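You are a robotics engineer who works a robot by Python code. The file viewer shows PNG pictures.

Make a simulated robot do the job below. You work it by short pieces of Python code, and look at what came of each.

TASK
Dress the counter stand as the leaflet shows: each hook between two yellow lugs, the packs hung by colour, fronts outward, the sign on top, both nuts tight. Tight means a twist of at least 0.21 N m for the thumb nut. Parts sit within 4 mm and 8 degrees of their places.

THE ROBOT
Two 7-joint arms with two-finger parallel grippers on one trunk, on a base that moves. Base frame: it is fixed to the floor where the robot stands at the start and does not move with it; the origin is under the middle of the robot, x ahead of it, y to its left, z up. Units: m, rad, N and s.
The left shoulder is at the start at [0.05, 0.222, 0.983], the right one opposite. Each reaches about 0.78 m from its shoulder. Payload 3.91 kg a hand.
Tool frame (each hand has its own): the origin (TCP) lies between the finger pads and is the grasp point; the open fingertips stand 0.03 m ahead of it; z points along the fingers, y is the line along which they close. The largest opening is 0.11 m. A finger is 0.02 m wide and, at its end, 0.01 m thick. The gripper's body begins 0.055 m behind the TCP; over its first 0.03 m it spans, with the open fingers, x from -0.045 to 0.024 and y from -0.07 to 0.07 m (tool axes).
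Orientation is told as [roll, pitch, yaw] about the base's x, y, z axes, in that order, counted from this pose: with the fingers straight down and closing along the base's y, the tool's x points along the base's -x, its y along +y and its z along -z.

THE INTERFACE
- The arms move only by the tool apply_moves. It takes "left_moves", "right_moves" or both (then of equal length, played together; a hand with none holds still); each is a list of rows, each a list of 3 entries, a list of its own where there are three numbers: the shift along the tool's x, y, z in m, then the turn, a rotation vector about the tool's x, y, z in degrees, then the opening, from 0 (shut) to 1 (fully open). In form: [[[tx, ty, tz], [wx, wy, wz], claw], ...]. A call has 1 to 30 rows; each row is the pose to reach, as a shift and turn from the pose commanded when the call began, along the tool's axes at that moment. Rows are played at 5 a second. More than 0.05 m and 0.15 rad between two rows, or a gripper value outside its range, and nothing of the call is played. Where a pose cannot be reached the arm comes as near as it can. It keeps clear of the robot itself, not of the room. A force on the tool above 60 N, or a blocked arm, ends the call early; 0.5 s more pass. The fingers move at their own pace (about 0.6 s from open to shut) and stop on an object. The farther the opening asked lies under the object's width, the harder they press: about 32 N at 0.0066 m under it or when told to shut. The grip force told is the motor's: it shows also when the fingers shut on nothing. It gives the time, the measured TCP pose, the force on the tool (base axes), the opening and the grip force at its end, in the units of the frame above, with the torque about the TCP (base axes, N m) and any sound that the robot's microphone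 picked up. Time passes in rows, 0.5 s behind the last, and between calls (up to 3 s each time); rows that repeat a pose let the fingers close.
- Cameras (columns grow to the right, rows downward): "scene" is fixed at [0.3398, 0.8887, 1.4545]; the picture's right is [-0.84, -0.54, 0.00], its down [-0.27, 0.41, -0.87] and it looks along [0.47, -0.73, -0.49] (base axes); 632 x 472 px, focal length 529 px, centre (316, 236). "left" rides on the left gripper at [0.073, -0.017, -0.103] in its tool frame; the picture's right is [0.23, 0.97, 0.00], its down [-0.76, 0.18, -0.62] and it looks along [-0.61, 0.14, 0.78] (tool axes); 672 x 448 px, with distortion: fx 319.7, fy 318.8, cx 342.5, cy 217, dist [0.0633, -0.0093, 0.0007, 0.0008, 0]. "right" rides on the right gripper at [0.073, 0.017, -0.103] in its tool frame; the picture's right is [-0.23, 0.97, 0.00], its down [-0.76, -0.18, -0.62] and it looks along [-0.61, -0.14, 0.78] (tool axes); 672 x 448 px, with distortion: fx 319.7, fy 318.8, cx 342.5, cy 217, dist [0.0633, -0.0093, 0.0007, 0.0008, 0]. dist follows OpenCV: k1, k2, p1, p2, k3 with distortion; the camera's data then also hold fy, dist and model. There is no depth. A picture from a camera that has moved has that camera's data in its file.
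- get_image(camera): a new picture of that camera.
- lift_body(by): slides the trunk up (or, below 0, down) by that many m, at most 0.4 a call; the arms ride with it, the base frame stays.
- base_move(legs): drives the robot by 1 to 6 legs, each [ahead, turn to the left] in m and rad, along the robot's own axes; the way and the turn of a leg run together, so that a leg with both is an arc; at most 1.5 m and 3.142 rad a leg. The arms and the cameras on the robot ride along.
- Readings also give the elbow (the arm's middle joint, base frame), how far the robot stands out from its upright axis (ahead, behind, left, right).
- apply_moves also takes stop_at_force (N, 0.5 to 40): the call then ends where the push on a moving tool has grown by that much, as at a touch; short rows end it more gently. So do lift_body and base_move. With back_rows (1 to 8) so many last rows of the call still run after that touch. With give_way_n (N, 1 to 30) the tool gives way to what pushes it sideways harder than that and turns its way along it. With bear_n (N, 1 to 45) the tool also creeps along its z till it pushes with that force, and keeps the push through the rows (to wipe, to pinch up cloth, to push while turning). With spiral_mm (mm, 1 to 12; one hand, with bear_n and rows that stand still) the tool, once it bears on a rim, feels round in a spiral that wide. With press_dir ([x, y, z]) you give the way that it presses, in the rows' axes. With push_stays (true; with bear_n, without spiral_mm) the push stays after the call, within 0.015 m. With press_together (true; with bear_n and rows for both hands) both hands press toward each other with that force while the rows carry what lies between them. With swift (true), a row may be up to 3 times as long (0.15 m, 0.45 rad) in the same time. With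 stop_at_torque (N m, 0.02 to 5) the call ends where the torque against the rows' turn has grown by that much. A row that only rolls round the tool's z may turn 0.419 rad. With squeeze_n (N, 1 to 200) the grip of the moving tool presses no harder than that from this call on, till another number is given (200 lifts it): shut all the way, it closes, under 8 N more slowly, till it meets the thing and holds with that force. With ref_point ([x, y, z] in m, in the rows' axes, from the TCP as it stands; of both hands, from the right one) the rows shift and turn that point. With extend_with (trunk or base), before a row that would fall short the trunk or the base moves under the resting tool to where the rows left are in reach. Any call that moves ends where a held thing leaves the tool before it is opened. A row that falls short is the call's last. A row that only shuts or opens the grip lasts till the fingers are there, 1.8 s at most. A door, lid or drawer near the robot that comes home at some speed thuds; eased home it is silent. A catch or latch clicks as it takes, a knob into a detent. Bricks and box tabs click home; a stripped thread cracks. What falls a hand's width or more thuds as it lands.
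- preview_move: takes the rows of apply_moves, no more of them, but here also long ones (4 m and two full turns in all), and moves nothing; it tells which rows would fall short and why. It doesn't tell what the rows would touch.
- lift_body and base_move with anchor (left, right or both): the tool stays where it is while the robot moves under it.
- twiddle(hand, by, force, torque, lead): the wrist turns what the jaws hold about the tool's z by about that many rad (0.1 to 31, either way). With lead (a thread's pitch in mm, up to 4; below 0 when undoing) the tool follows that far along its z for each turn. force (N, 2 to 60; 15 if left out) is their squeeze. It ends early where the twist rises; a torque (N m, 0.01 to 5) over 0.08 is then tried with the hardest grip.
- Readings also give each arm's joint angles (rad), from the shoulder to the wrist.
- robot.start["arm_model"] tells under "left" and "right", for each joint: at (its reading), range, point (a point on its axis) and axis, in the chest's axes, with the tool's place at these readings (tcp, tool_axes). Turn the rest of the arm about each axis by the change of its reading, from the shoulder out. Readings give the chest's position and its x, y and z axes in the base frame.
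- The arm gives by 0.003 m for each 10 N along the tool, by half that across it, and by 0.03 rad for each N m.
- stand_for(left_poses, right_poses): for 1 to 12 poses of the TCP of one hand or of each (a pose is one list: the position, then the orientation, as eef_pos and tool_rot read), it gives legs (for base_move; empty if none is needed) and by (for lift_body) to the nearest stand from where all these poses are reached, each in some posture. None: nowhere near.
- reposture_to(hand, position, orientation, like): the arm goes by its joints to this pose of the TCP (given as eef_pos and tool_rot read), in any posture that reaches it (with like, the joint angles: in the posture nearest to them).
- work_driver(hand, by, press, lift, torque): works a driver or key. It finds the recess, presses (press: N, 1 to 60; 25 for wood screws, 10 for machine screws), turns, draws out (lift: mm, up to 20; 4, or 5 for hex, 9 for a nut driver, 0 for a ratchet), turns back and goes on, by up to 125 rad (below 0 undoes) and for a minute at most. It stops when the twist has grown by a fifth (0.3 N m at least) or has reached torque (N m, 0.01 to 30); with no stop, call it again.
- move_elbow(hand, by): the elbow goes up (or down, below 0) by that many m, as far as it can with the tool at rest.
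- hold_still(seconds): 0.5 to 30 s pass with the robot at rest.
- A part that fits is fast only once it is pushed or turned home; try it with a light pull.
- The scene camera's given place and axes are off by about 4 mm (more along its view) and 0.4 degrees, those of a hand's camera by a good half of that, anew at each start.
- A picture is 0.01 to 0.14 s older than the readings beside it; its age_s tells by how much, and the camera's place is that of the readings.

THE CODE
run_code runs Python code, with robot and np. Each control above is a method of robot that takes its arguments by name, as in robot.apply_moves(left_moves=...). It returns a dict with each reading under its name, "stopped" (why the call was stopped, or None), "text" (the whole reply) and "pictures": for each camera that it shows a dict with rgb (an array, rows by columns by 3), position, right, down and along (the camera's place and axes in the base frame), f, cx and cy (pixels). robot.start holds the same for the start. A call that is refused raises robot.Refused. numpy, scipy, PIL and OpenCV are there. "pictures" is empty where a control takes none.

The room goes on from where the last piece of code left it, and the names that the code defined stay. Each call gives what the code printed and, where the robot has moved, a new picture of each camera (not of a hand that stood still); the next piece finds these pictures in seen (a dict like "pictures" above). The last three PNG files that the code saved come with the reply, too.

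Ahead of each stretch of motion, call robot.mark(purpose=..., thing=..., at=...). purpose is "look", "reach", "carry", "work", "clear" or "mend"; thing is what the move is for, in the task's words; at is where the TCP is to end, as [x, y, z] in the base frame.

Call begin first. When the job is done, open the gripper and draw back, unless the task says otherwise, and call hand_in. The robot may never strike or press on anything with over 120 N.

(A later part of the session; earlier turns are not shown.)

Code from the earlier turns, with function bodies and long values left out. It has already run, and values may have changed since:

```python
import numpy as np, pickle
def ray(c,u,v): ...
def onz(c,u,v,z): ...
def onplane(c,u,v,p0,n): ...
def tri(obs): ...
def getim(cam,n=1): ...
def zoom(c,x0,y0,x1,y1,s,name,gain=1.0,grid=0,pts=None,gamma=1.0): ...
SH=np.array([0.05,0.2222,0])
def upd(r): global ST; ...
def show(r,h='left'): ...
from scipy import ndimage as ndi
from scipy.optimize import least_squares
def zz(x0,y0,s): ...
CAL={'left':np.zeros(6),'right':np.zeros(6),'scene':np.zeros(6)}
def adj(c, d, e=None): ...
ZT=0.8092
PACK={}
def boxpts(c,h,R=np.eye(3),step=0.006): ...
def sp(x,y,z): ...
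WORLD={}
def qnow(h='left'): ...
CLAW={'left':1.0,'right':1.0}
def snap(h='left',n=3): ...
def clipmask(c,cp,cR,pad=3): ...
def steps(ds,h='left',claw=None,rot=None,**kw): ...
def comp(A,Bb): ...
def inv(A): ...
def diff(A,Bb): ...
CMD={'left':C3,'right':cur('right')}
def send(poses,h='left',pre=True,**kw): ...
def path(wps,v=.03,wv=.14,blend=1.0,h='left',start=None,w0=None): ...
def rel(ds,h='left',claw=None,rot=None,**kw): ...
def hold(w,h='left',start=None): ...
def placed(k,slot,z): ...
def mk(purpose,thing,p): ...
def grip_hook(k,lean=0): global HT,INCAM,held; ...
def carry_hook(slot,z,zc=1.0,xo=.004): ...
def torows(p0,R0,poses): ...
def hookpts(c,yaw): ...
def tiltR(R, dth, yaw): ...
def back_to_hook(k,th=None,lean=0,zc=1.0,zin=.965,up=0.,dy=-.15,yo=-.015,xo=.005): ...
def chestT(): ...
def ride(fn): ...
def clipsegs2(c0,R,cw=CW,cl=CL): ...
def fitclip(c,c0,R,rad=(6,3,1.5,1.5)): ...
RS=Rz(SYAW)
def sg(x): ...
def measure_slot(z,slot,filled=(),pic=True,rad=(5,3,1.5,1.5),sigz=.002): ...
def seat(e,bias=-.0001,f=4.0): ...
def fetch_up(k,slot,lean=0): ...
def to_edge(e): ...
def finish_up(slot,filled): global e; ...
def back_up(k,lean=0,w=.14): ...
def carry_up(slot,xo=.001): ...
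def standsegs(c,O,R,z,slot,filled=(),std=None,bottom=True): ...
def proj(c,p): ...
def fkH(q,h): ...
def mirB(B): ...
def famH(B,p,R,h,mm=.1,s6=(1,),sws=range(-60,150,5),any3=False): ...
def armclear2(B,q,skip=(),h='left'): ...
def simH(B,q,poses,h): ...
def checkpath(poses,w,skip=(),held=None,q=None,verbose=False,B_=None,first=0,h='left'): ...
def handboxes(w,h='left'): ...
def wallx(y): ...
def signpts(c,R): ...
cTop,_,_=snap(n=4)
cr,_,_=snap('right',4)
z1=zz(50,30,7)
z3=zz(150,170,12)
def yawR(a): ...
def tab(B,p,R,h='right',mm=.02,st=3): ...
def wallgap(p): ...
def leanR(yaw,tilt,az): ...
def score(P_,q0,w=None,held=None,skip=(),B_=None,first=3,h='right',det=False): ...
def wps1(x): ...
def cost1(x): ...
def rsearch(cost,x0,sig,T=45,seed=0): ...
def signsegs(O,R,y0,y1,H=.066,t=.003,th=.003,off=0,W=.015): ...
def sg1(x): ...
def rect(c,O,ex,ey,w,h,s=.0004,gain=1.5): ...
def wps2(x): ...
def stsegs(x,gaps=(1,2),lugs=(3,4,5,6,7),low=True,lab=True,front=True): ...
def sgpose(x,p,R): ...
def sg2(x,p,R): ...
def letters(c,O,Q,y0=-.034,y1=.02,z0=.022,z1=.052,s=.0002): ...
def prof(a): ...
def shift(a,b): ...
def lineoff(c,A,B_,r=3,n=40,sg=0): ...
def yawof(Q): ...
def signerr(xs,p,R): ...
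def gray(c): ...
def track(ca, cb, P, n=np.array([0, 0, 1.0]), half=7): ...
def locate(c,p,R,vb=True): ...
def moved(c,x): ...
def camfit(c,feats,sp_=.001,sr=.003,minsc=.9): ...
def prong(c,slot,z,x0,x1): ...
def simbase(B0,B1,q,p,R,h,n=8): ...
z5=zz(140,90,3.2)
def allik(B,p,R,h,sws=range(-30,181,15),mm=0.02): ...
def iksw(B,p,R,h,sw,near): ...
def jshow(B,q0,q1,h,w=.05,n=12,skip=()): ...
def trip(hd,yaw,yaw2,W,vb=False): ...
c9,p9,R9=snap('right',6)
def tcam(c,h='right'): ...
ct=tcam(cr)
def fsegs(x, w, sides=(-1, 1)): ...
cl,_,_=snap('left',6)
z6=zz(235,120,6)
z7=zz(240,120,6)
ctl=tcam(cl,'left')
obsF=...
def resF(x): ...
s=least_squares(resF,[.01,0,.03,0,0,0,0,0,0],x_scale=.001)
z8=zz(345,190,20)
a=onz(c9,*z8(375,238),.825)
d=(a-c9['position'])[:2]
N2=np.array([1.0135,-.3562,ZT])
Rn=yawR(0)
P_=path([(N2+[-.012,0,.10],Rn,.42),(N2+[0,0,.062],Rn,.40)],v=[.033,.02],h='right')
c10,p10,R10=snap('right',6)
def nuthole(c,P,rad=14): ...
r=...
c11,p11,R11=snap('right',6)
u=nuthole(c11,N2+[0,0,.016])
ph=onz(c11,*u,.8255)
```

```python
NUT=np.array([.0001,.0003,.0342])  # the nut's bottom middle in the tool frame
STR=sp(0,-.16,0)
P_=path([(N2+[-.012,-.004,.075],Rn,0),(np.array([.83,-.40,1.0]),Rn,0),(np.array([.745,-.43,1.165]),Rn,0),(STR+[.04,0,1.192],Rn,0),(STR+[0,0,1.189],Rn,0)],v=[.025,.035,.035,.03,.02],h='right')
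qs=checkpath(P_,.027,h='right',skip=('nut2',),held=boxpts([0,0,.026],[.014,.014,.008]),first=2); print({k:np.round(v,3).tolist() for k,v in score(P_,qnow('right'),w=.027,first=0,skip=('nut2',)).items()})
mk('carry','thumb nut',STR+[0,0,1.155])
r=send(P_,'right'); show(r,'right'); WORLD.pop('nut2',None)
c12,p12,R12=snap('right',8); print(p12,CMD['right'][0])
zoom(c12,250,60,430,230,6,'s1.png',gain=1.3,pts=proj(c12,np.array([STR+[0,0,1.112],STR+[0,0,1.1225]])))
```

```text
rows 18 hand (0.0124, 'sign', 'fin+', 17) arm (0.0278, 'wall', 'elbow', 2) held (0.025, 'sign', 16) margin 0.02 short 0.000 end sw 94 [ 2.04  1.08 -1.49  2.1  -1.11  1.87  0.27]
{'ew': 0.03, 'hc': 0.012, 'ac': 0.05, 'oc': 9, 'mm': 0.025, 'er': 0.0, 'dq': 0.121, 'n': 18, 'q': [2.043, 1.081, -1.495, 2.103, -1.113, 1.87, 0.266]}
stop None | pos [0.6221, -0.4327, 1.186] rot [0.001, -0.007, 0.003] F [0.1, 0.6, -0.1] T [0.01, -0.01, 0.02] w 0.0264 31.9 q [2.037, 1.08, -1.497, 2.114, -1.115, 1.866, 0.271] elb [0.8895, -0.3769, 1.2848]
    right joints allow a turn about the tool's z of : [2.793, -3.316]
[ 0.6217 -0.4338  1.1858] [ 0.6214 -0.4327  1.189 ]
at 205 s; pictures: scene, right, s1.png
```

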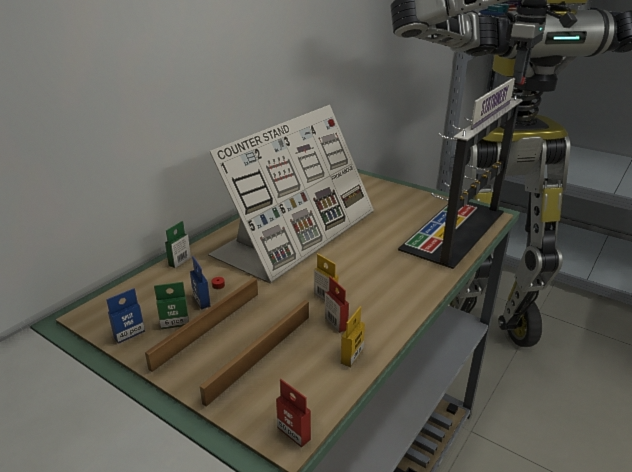

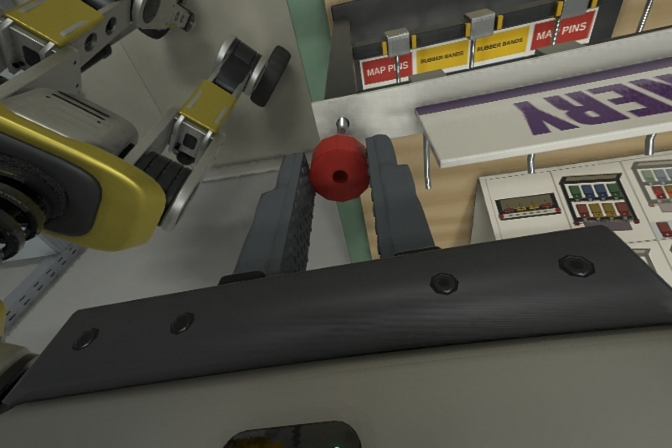

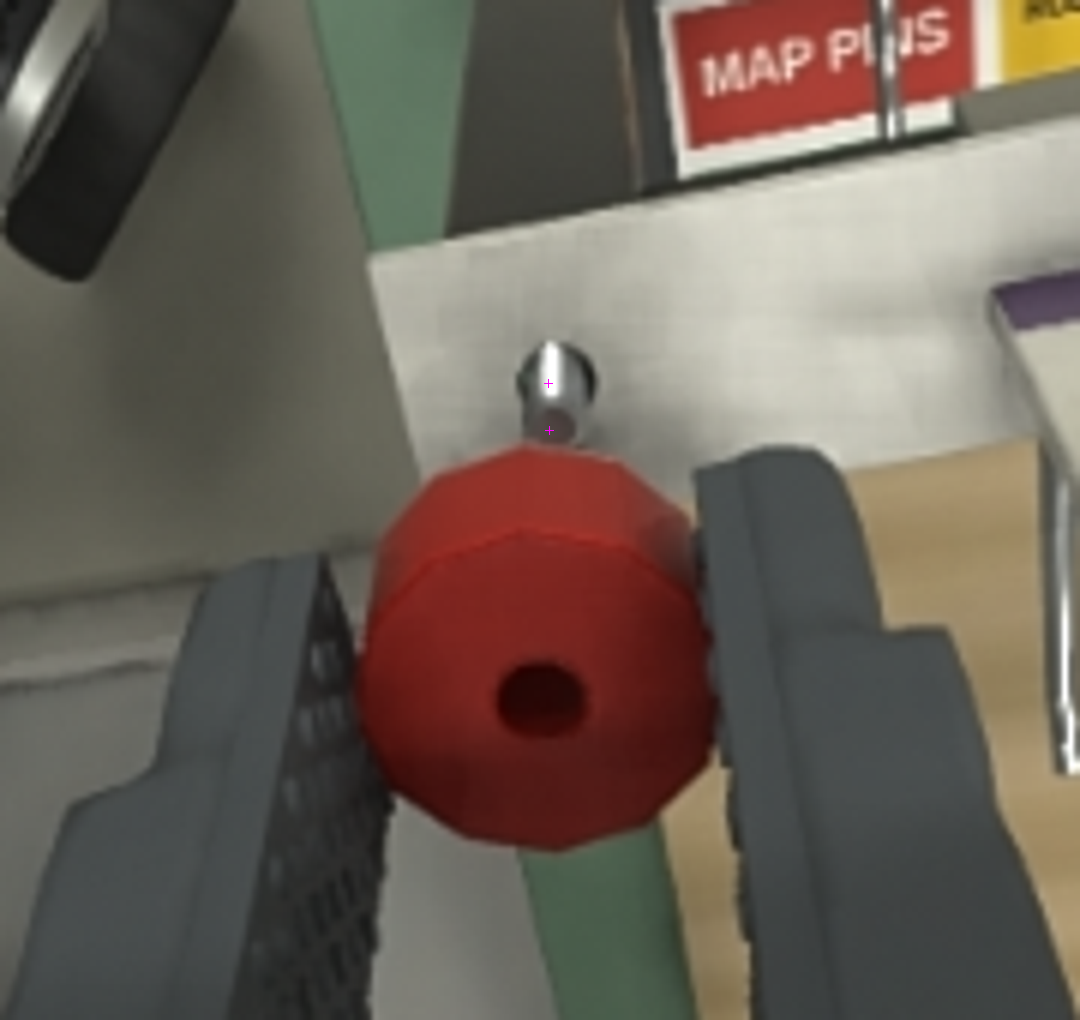

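```python
z9=zz(250,60,6)
stud=onz(c12,*z9(553,427),1.1225); print(np.round(stud,4),np.round(onz(c12,*z9(557,381),1.112),4))
FN=[(z9(370,256),1.112,6),(z9(993,292),1.112,5),(z9(750,175),1.112,5),(z9(395,370),1.112,4),(z9(900,140),1.112,5)]
def nuterr(p,R,stud): return (p+R@NUT)-stud
e=nuterr(p12,R12,stud); print(np.round(e,4))
r=rel([[-e[0],-e[1],-.012],[-e[0],-e[1],-.021],[-e[0],-e[1],-.026]],'right',rot=[0,.005,0]); show(r,'right')
c13,p13,R13=snap('right',8); print(np.round(nuterr(p13,R13,stud),4))
for u,z,hf in FN:
    P=onz(c12,*u,z); ub,sc_,Hh=track(c12,c13,P,half=hf); print(np.round((onz(c13,*ub,z)-P)*1000,1),round(sc_,3),np.round(np.linalg.eigvalsh(Hh),2))
zoom(c13,250,60,460,230,5,'s1.png',gain=1.3,pts=proj(c13,np.array([onz(c12,*u,z) for u,z,_ in FN])))
```

```text
[ 0.6212 -0.4323  1.1225] [ 0.6214 -0.4319  1.112 ]
[ 0.0007 -0.0012  0.0291]
stop None | pos [0.6226, -0.4315, 1.1618] rot [0.002, 0.005, 0.001] F [0.0, 0.1, -0.7] T [-0.03, 0.0, -0.03] w 0.0264 31.9 q [1.981, 1.117, -1.517, 2.164, -1.182, 1.806, 0.26] elb [0.8951, -0.3775, 1.2728]
    right joints allow a turn about the tool's z of : [2.793, -3.316]
[0.0008 0.0012 0.0045]
[ 0.1 -0.5  0. ] 0.96 [0.1  0.23]
[ 0.7 -0.1  0. ] 0.991 [0.13 0.16]
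[-0.2 -0.4  0. ] 0.602 [0.01 0.4 ]
[ 0.5 -0.5  0. ] 0.974 [0.03 0.27]
[-0.1 -0.4  0. ] 0.639 [0.3  0.59]
at 206 s; pictures: scene, right, s1.png
```

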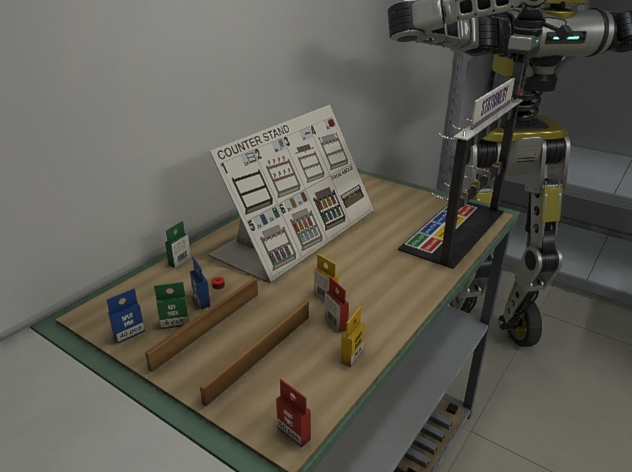

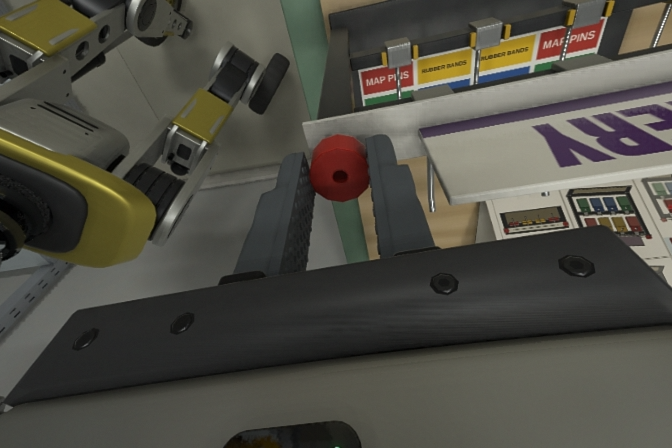

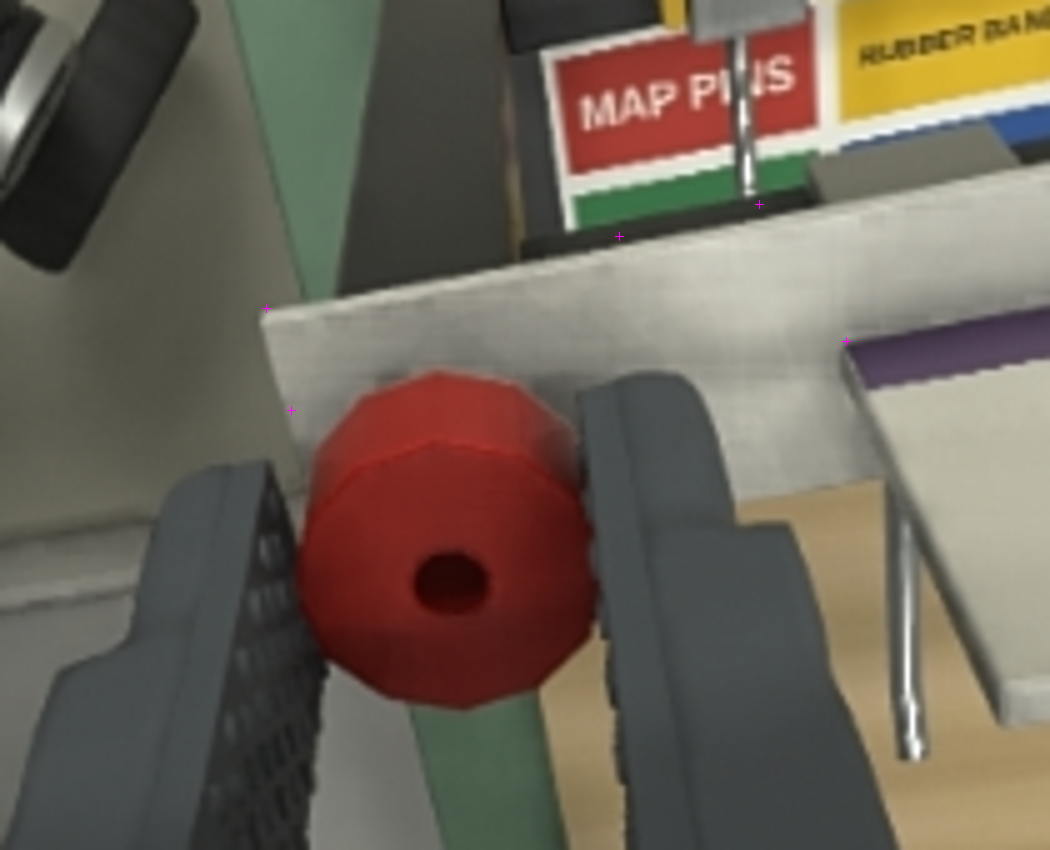

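```python
def nutrel(c,p,R,ref=c12,F=None,stud_=None):
    ds=[]
    for u,z,hf in (F or FN):
        P=onz(ref,*u,z); ub,sc_,Hh=track(ref,c,P,half=hf); ev=np.linalg.eigvalsh(Hh)
        if sc_>.93 and ev[0]>.25*ev[1]: ds.append(onz(c,*ub,z)-P)
    d=np.mean(ds,0); return np.round((nuterr(p,R,stud if stud_ is None else stud_)-d)*1000,1),len(ds)
r=rel([[-.0004,-.0015,-.002]],'right',rot=[0,-.002,0]); show(r,'right')
c14,p14,R14=snap('right',6); e,n=nutrel(c14,p14,R14); print(e,n)
if np.hypot(e[0],e[1])<1.0:
    mk('work','thumb nut',STR+[0,0,1.147])
    r=rel([[0,0,-z] for z in (.0015,.003,.0045,.006,.0075,.009,.011)],'right',stop_at_force=3); show(r,'right')
    c15,p15,R15=snap('right',6); print(nutrel(c15,p15,R15),p15)
    zoom(c15,250,60,460,230,5,'s1.png',gain=1.3)
```

```text
stop None | pos [0.6211, -0.4317, 1.1585] rot [0.002, 0.005, 0.003] F [0.5, -0.2, -0.3] T [0.05, -0.01, 0.0] w 0.0264 31.5 q [1.977, 1.114, -1.518, 2.169, -1.183, 1.801, 0.267] elb [0.8955, -0.3742, 1.277]
    right joints allow a turn about the tool's z of : [2.793, -3.316]
[0.  0.1 1.5] 2
STOPPED stopped in row 7 (right hand): the force on the tool changed by as much as was asked; the commanded pose now lies on the row's line, as far along as the tool got
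stop stopped in row 7 (right hand): the force on the tool changed by as much as was asked; the commanded pose now lies on the row's line, as far along as the tool got | pos [0.6204, -0.4325, 1.1503] rot [0.004, 0.006, 0.001] F [-1.8, 2.0, 0.0] T [0.06, 0.01, 0.02] w 0.0265 32.3 q [1.96, 1.121, -1.524, 2.183, -1.204, 1.784, 0.271] elb [0.8934, -0.3733, 1.2706]
    right joints allow a turn about the tool's z of : [2.793, -3.316]
    stopped in row 7 (right hand) : the force on the tool changed by as much as was asked; the commanded pose now lies on the row's line, as far along as the tool got
(array([-1. ,  0.3, -6.4]), 2) [ 0.6199 -0.4329  1.1503]
at 209 s; pictures: scene, right, s1.png
```

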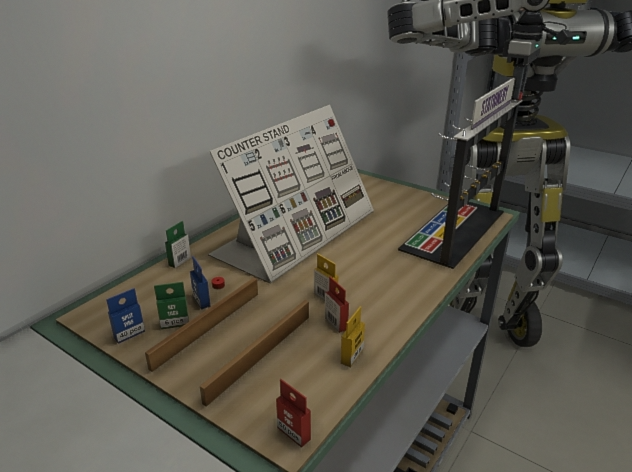

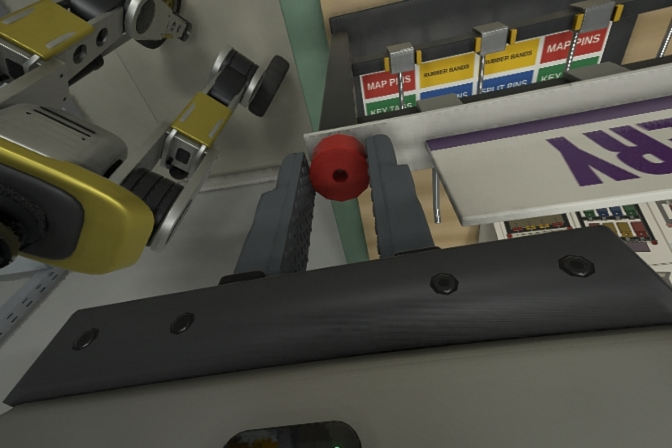

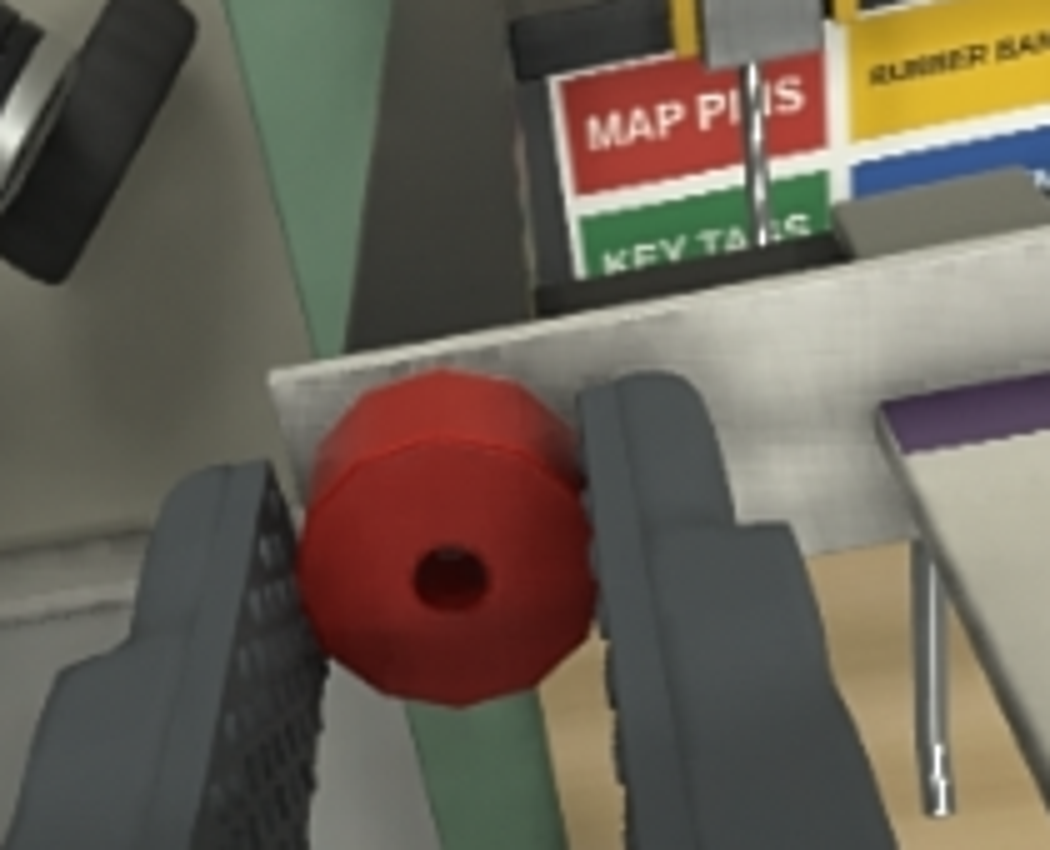

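```python
r=upd(robot.twiddle(hand='right',by=6.3,force=15,torque=0.3,lead=1.0)); print(r['text'][:1500])
c16,p16,R16=snap('right',6); print(p16)
zoom(c16,0,0,672,300,2,'s1.png',gain=1.3)
sc16=adj(getim('scene',6),CAL['scene']); zoom(sc16,490,70,540,120,16,'s2.png',gain=1.7)
```

```text
clock: 234.0
left_eef_pos: [0.257, -0.697, 1.2648]
left_tool_rot: [-0.002, -0.052, 3.099]
left_ft_force: [0.7, -0.1, 0.0]
left_mean force: [-0.08, 0.13, 0.06]
left_wrist_torque: [-0.01, 0.0, -0.01]
left_gripper_width: 0.0387
left_gripper_force: 0.0
left_joint angles: [2.327, 0.813, -1.721, 1.777, -1.026, 1.864, -1.351]
left_elbow: [0.205, -0.964, 1.3646]
right_eef_pos: [0.621, -0.4323, 1.1517]
right_tool_rot: [-0.001, 0.008, -0.027]
right_ft_force: [-0.1, -0.1, 0.5]
right_mean force: [0.28, -0.09, 0.01]
right_wrist_torque: [0.03, -0.03, 0.0]
right_gripper_width: 0.0417
right_gripper_force: 0.0
right_joint angles: [1.541, 1.068, -1.044, 2.183, -1.281, 1.977, 0.363]
right_elbow: [0.8798, -0.3652, 1.2197]
trunk travel left (down, up): [-0.456, 0.027]
robot x, y, heading: [0.6642, -0.8331, 2.31]
stands out: [0.432, 0.293, 0.49, 0.543]
chest position: [0.6637, -0.8384, 1.2151]
chest axes: [[-0.6706, 0.7418, 0.0], [-0.7418, -0.6706, 0.0], [0.0, 0.0, 1.0]]
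fingers rolled: 6.301
strokes: 4
[ 0.6212 -0.4326  1.1511]
at 234 s; pictures: scene, right, s1.png, s2.png
```

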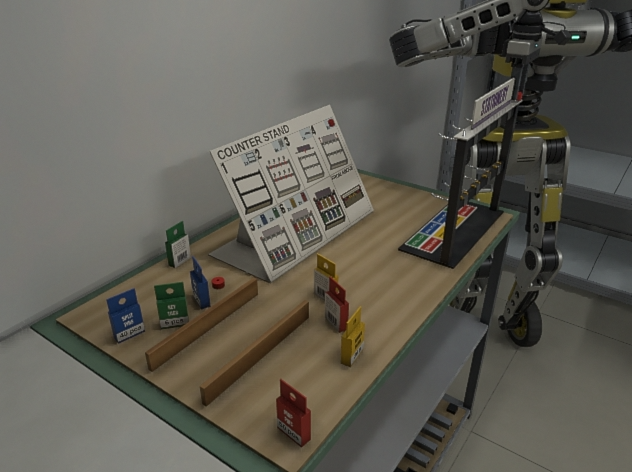

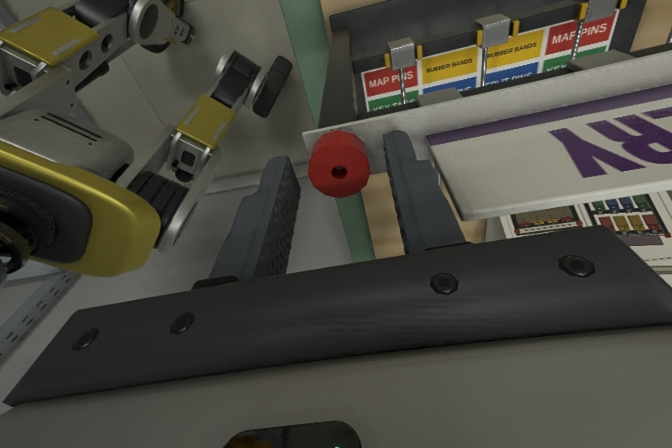

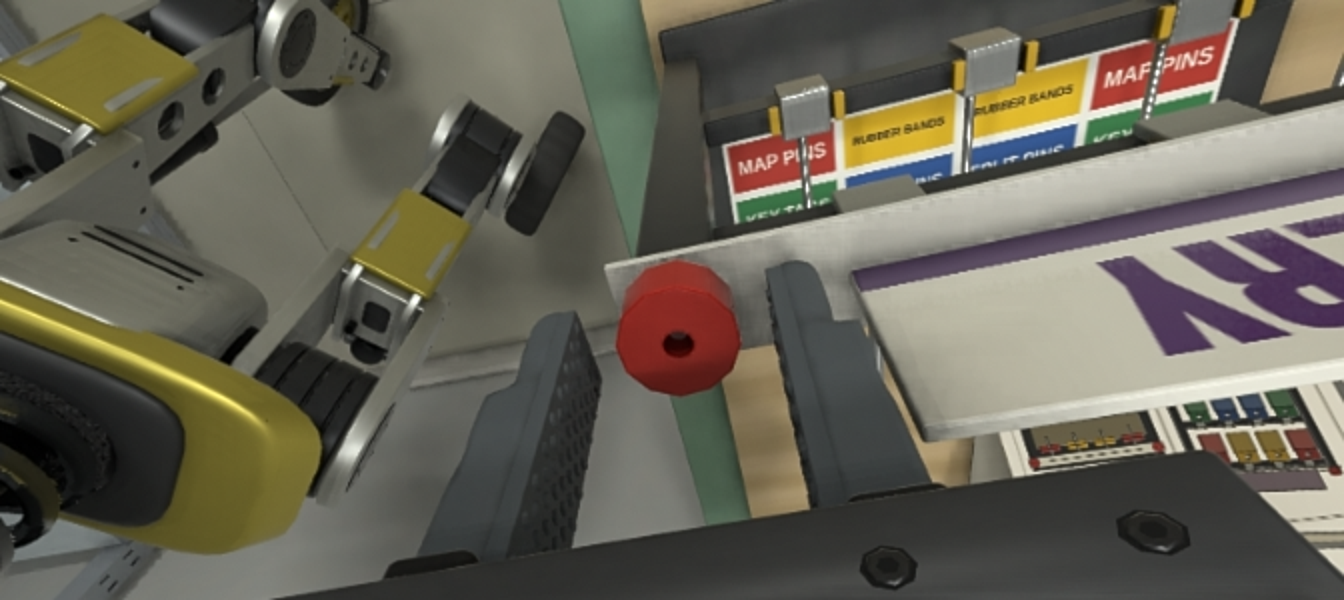

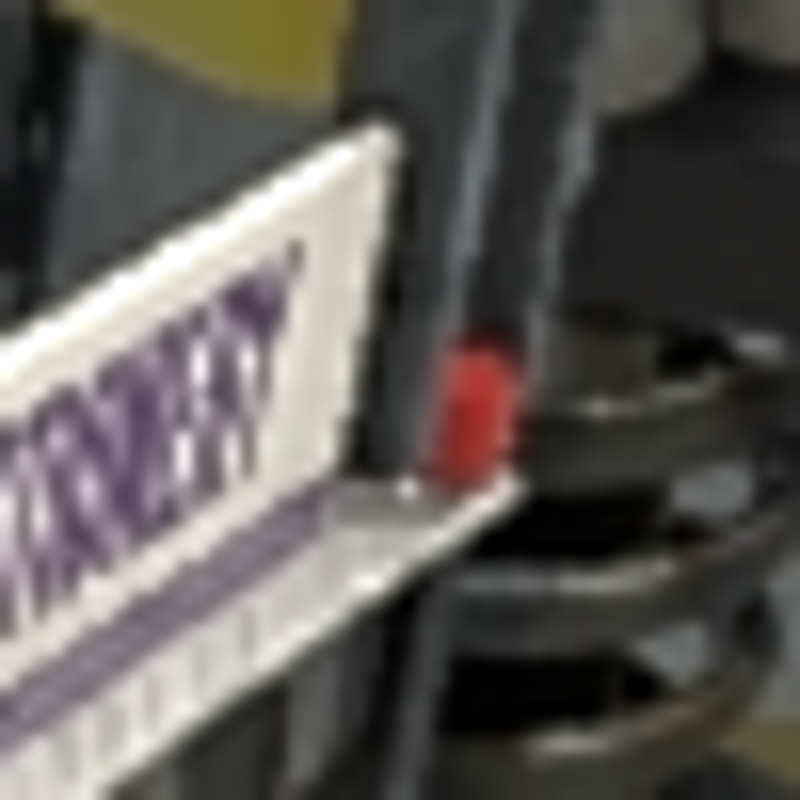

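```python
def nuttop(c,ref=c12,F=None,stud_=None,z0=1.131):
    stud_=stud if stud_ is None else stud_; ds=[]
    for u,z,hf in (F or FN):
        P=onz(ref,*u,z); ub,sc_,Hh=track(ref,c,P,half=hf); ev=np.linalg.eigvalsh(Hh)
        if sc_>.9 and ev[0]>.2*ev[1]: ds.append(onz(c,*ub,z)-P)
    ax=stud_+np.mean(ds,0); 
    def sg(x):
        cc=np.array([ax[0]+x[0],ax[1]+x[1],x[2]]); vs=[cc+x[3]*np.array([np.cos(x[4]+k*np.pi/6),np.sin(x[4]+k*np.pi/6),0]) for k in range(13)]
        tc=(c['position']-cc)[:2]; tc/=np.linalg.norm(tc)
        return [(vs[k]*.85+vs[k+1]*.15,vs[k]*.15+vs[k+1]*.85,0) for k in range(12)]
    u=nuthole(c,np.array([ax[0],ax[1],z0])); d=ray(c,*u); t=((ax-c['position'])[:2]@d[:2])/(d[:2]@d[:2]); P=c['position']+t*d
    return np.round(P,4),len(ds),u
for c_ in(c15,c16): print(nuttop(c_))
zoom(c15,295,120,385,210,9,'s1.png',gain=2); zoom(c16,295,120,385,210,9,'s2.png',gain=2)
```

```text
(array([ 0.6206, -0.4326,  1.1298]), 2, array([339.7484, 175.103 ]))
(array([ 0.621 , -0.4326,  1.1292]), 2, array([338.7059, 171.6734]))
at 234 s; pictures: s1.png, s2.png
```

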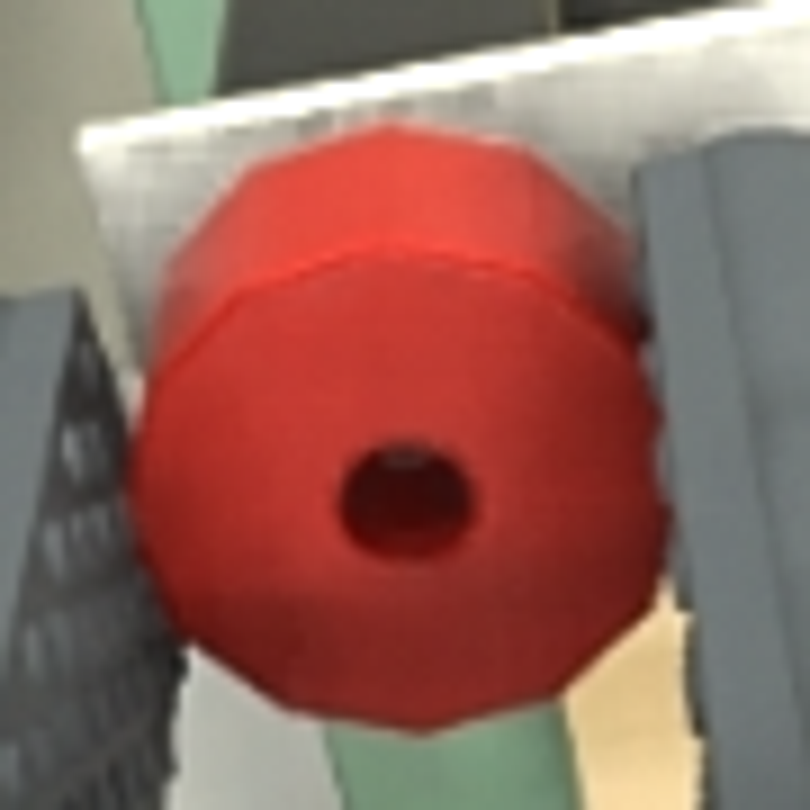

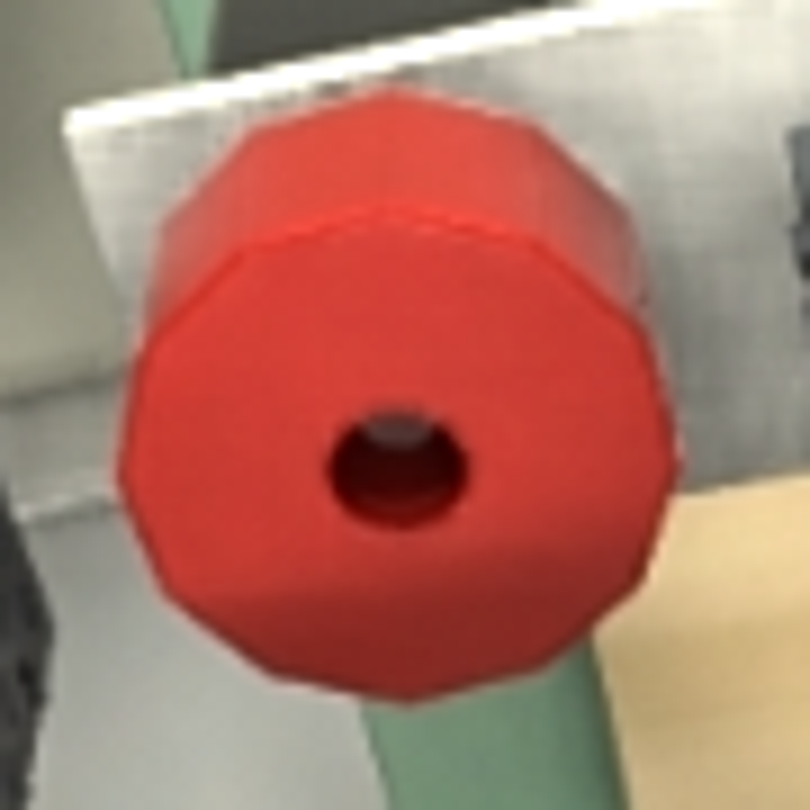

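```python
CMD['right']=(p16+[0,0,.002],R16); CLAW['right']=.38
r=rel([[0,0,-.003]],'right'); 
r=upd(robot.twiddle(hand='right',by=16,force=15,torque=0.3,lead=1.0)); show(r,'right'); print(r['clock'])
c17,p17,R17=snap('right',6); print(p17)
zoom(c17,0,0,672,300,2,'s1.png',gain=1.3); zoom(c17,295,120,385,210,9,'s2.png',gain=2)
```

```text
stop None | pos [0.6213, -0.4329, 1.1448] rot [-0.007, 0.014, -0.321] F [0.4, -0.6, 0.5] T [-0.01, 0.0, 0.01] w 0.0417 0.0 q [1.461, 1.061, -0.972, 2.196, -1.309, 1.99, 0.66] elb [0.875, -0.361, 1.2137]
    fingers rolled : 16.005
    strokes : 7
290.8
[ 0.6212 -0.4332  1.1448]
at 291 s; pictures: scene, right, s1.png, s2.png
```

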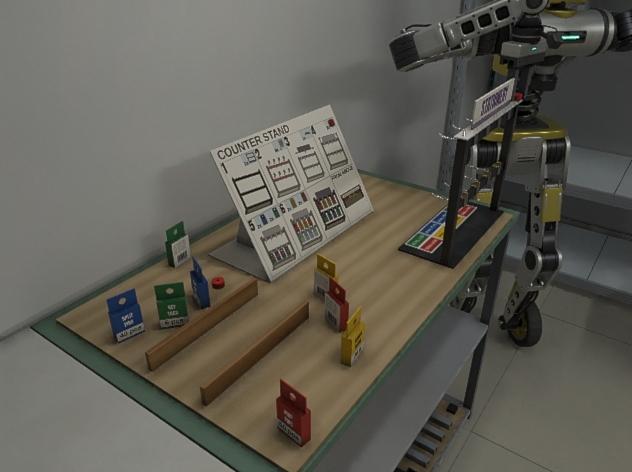

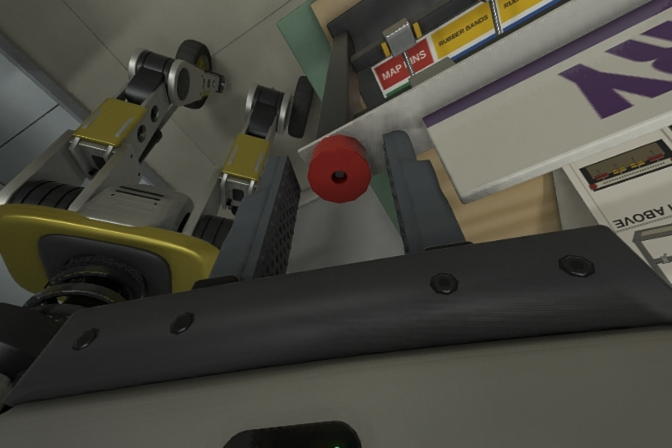

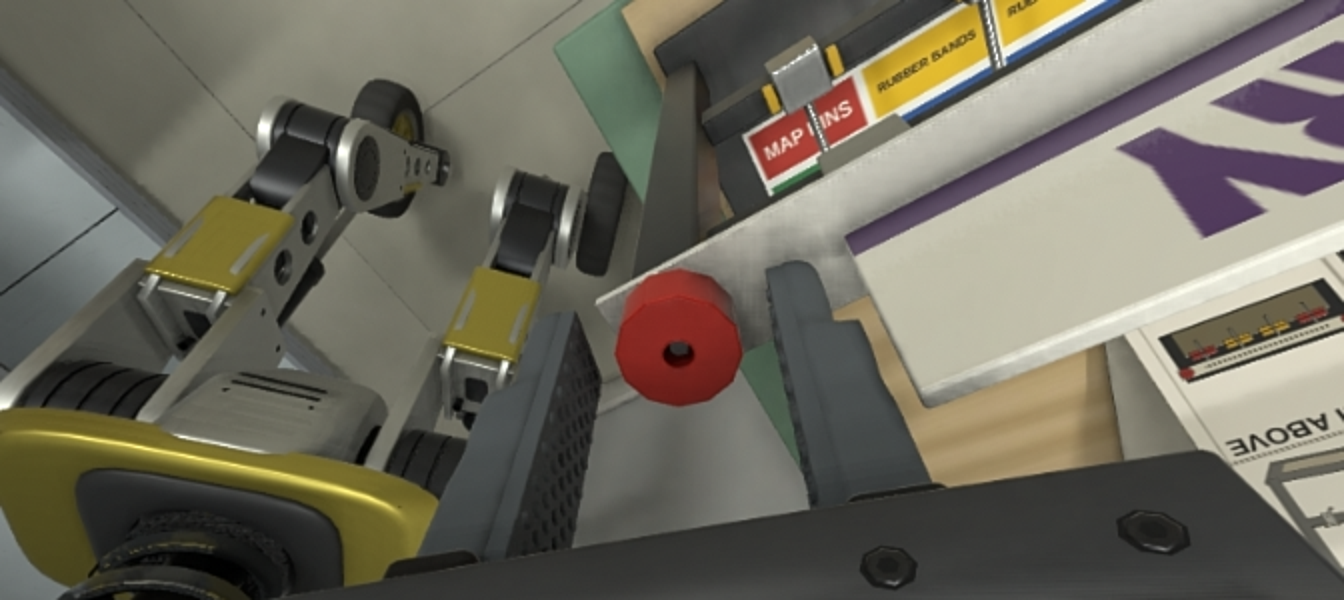

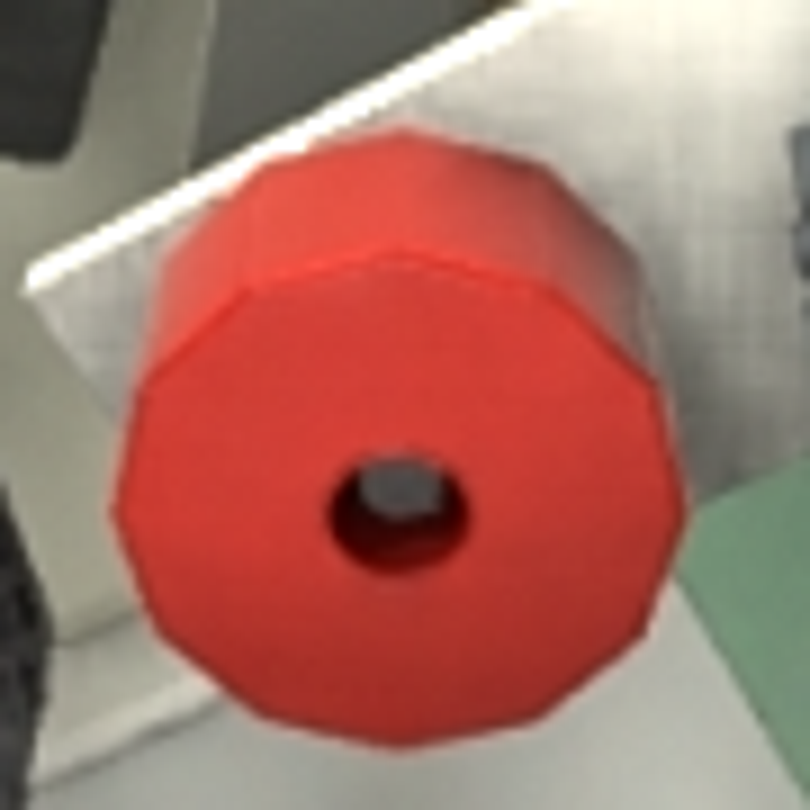

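```python
r=upd(robot.twiddle(hand='right',by=12,force=15,torque=0.3,lead=1.0)); show(r,'right'); print(r['clock'])
c18,p18,R18=snap('right',6); print(p18)
zoom(c18,0,0,672,300,2,'s1.png',gain=1.3); zoom(c18,295,120,385,210,9,'s2.png',gain=2)
```

```text
stop the twist at the wrist rose to the torque asked for | pos [0.6217, -0.4332, 1.1447] rot [-0.007, 0.018, -0.767] F [-0.4, -0.9, 0.4] T [0.01, 0.0, -0.01] w 0.0414 0.2 q [1.44, 1.056, -0.946, 2.203, -1.319, 2.002, 1.112] elb [0.8743, -0.3598, 1.2049]
    fingers rolled : 3.491
    strokes : 4
314.3
[ 0.6213 -0.4337  1.1442]
at 314 s; pictures: scene, right, s1.png, s2.png
```

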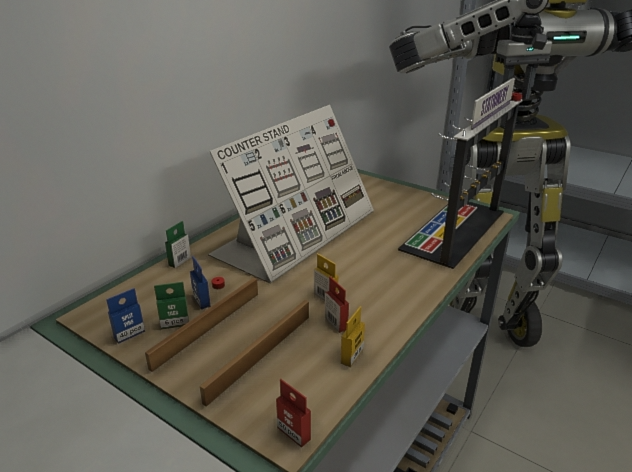

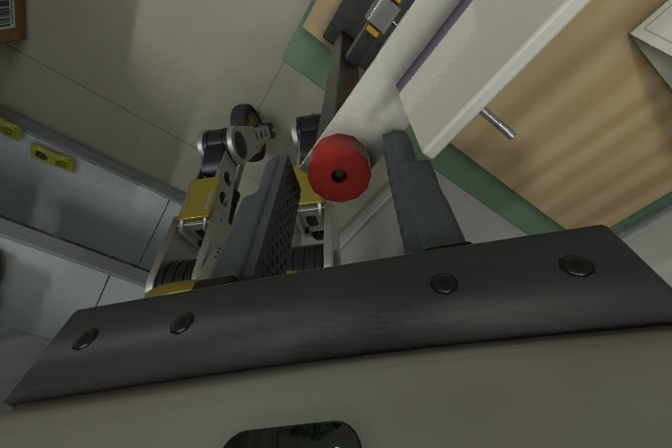

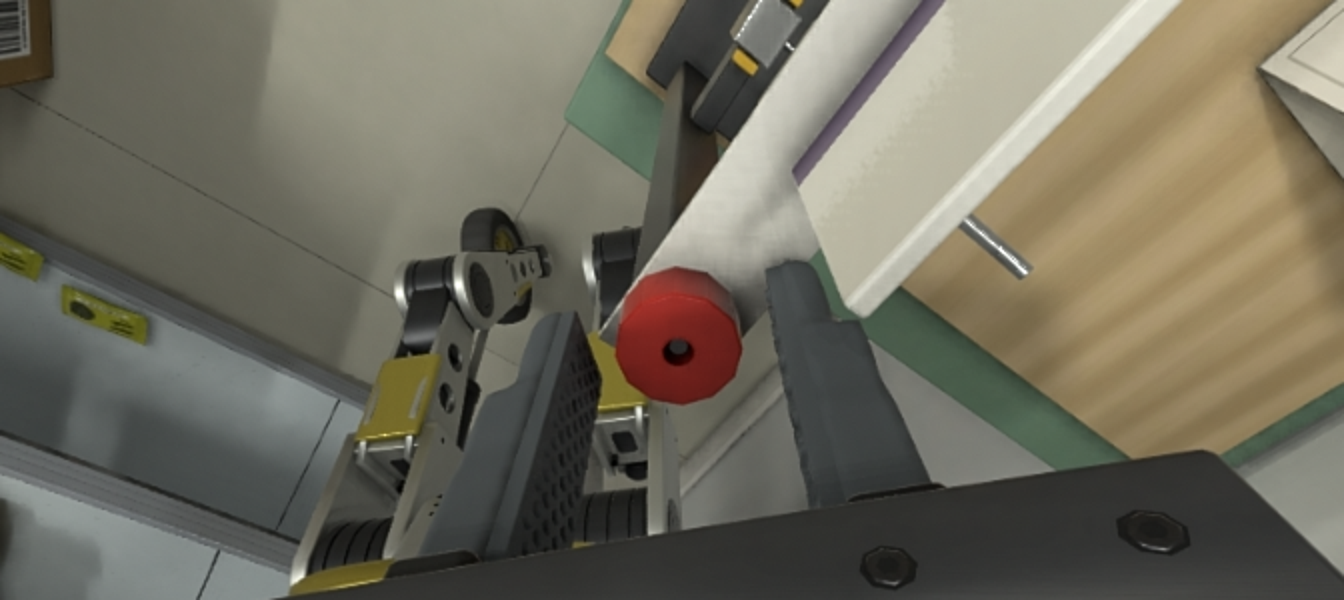

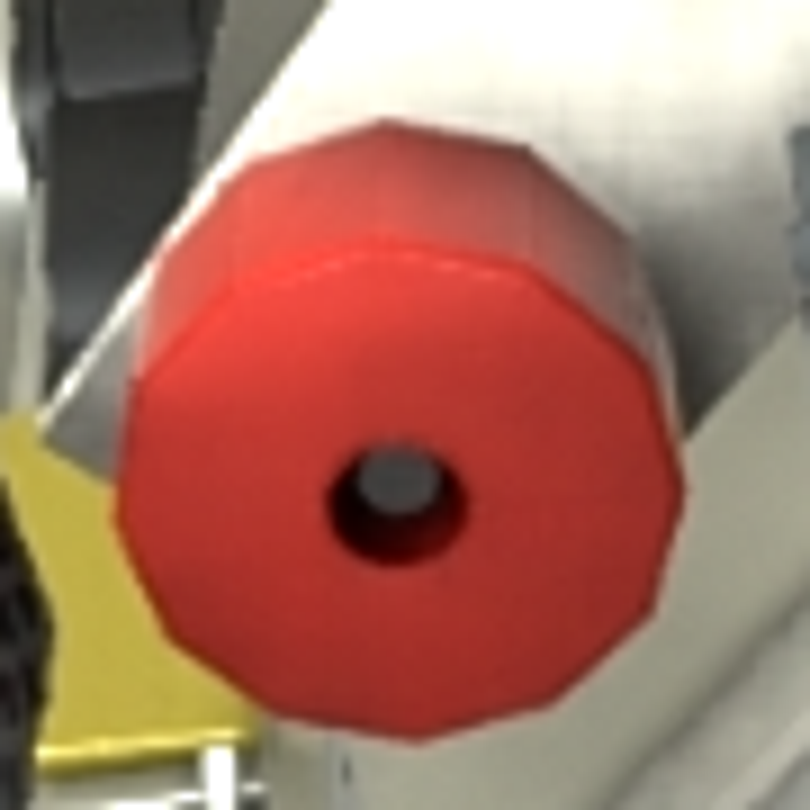

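```python
print(WORLD.keys(),PACK)
WORLD['nutR']=boxpts(sp(0,-.16,1.12),[.013,.013,.008])
WORLD['sign']=np.vstack([boxpts(sp(0,0,1.1105),[.014,.175,.0015],RS),boxpts(sp(0,0,1.143),[.0017,.119,.032],RS)])
for k in WORLD: print(k,np.round(WORLD[k].min(0),3),np.round(WORLD[k].max(0),3),len(WORLD[k]))
print(SH)
```

```text
dict_keys(['frame', 'base', 'leaf', 'Py1', 'Pr2', 'Py2', 'Pr1', 'Pb1', 'Pg2', 'Pb2', 'Pg1', 'Ha0', 'Ha1', 'Ha2', 'Ha3', 'Hb0', 'Hb1', 'Hb2', 'Hb3', 'raila', 'railb', 'nut1', 'wall', 'sign']) {'y1': (np.float64(0.7961054616284167), np.float64(0.13976458510182654), np.float64(-1.8396299702365844)), 'r2': (np.float64(0.7333825965562333), np.float64(0.2012891301803415), np.float64(-1.9816235319071493)), 'y2': (np.float64(0.6639079891257977), np.float64(0.2627693690648666), np.float64(-3.1277588335506508)), 'r1': (np.float64(0.6533929010919652), np.float64(0.45647172254356805), np.float64(1.3925052653854115)), 'b1': (np.float64(1.0389900353410648), np.float64(0.43874750776206706), np.float64(2.8665124840235445)), 'g2': (np.float64(1.145543111973669), np.float64(0.20648074654209775), np.float64(0.02335706078726902)), 'b2': (np.float64(0.9997146306954154), np.float64(0.28942838205028093), np.float64(1.094285950433796)), 'g1': (np.float64(0.9910389564109764), np.float64(0.37087974447600747), np.float64(2.4255184476433618))}
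frame [ 0.61  -0.443  0.814] [ 0.646 -0.104  1.124] 3120
base [ 0.599 -0.448  0.809] [ 0.754 -0.102  0.817] 780
leaf [ 0.893 -0.265  0.81 ] [1.071 0.165 1.08 ] 1750
Py1 [0.769 0.124 0.809] [0.824 0.155 0.904] 460
Pr2 [0.706 0.183 0.809] [0.761 0.22  0.904] 460
Py2 [0.655 0.237 0.809] [0.673 0.289 0.904] 460
Pr1 [0.626 0.443 0.809] [0.681 0.47  0.904] 460
Pb1 [1.023 0.411 0.809] [1.055 0.466 0.904] 460
Pg2 [1.136 0.18  0.809] [1.155 0.233 0.904] 460
Pb2 [0.972 0.27  0.809] [1.027 0.309 0.904] 460
Pg1 [0.967 0.345 0.809] [1.015 0.396 0.904] 460
Ha0 [ 0.625 -0.175  1.075] [ 0.708 -0.155  1.103] 169
Ha1 [ 0.622 -0.247  1.075] [ 0.705 -0.227  1.103] 169
Ha2 [ 0.618 -0.319  1.075] [ 0.701 -0.298  1.103] 169
Ha3 [ 0.615 -0.391  1.075] [ 0.698 -0.37   1.103] 169
Hb0 [ 0.614 -0.392  0.934] [ 0.697 -0.371  0.962] 169
Hb1 [ 0.624 -0.176  0.934] [ 0.707 -0.155  0.962] 169
Hb2 [ 0.621 -0.248  0.934] [ 0.704 -0.227  0.962] 169
Hb3 [ 0.618 -0.32   0.934] [ 0.7   -0.299  0.962] 169
raila [0.786 0.212 0.809] [0.81  0.492 0.849] 876
railb [0.916 0.206 0.809] [0.94  0.486 0.849] 876
nut1 [0.994 0.217 0.81 ] [1.02  0.243 0.824] 112
wall [ 1.169 -1.1    0.8  ] [1.237 0.592 1.496] 8378
sign [ 0.607 -0.448  1.109] [ 0.651 -0.097  1.175] 1704
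nutR [ 0.608 -0.446  1.112] [ 0.634 -0.42   1.128] 112
[0.05   0.2222 0.    ]
at 314 s; pictures: none, as the robot has not moved
```

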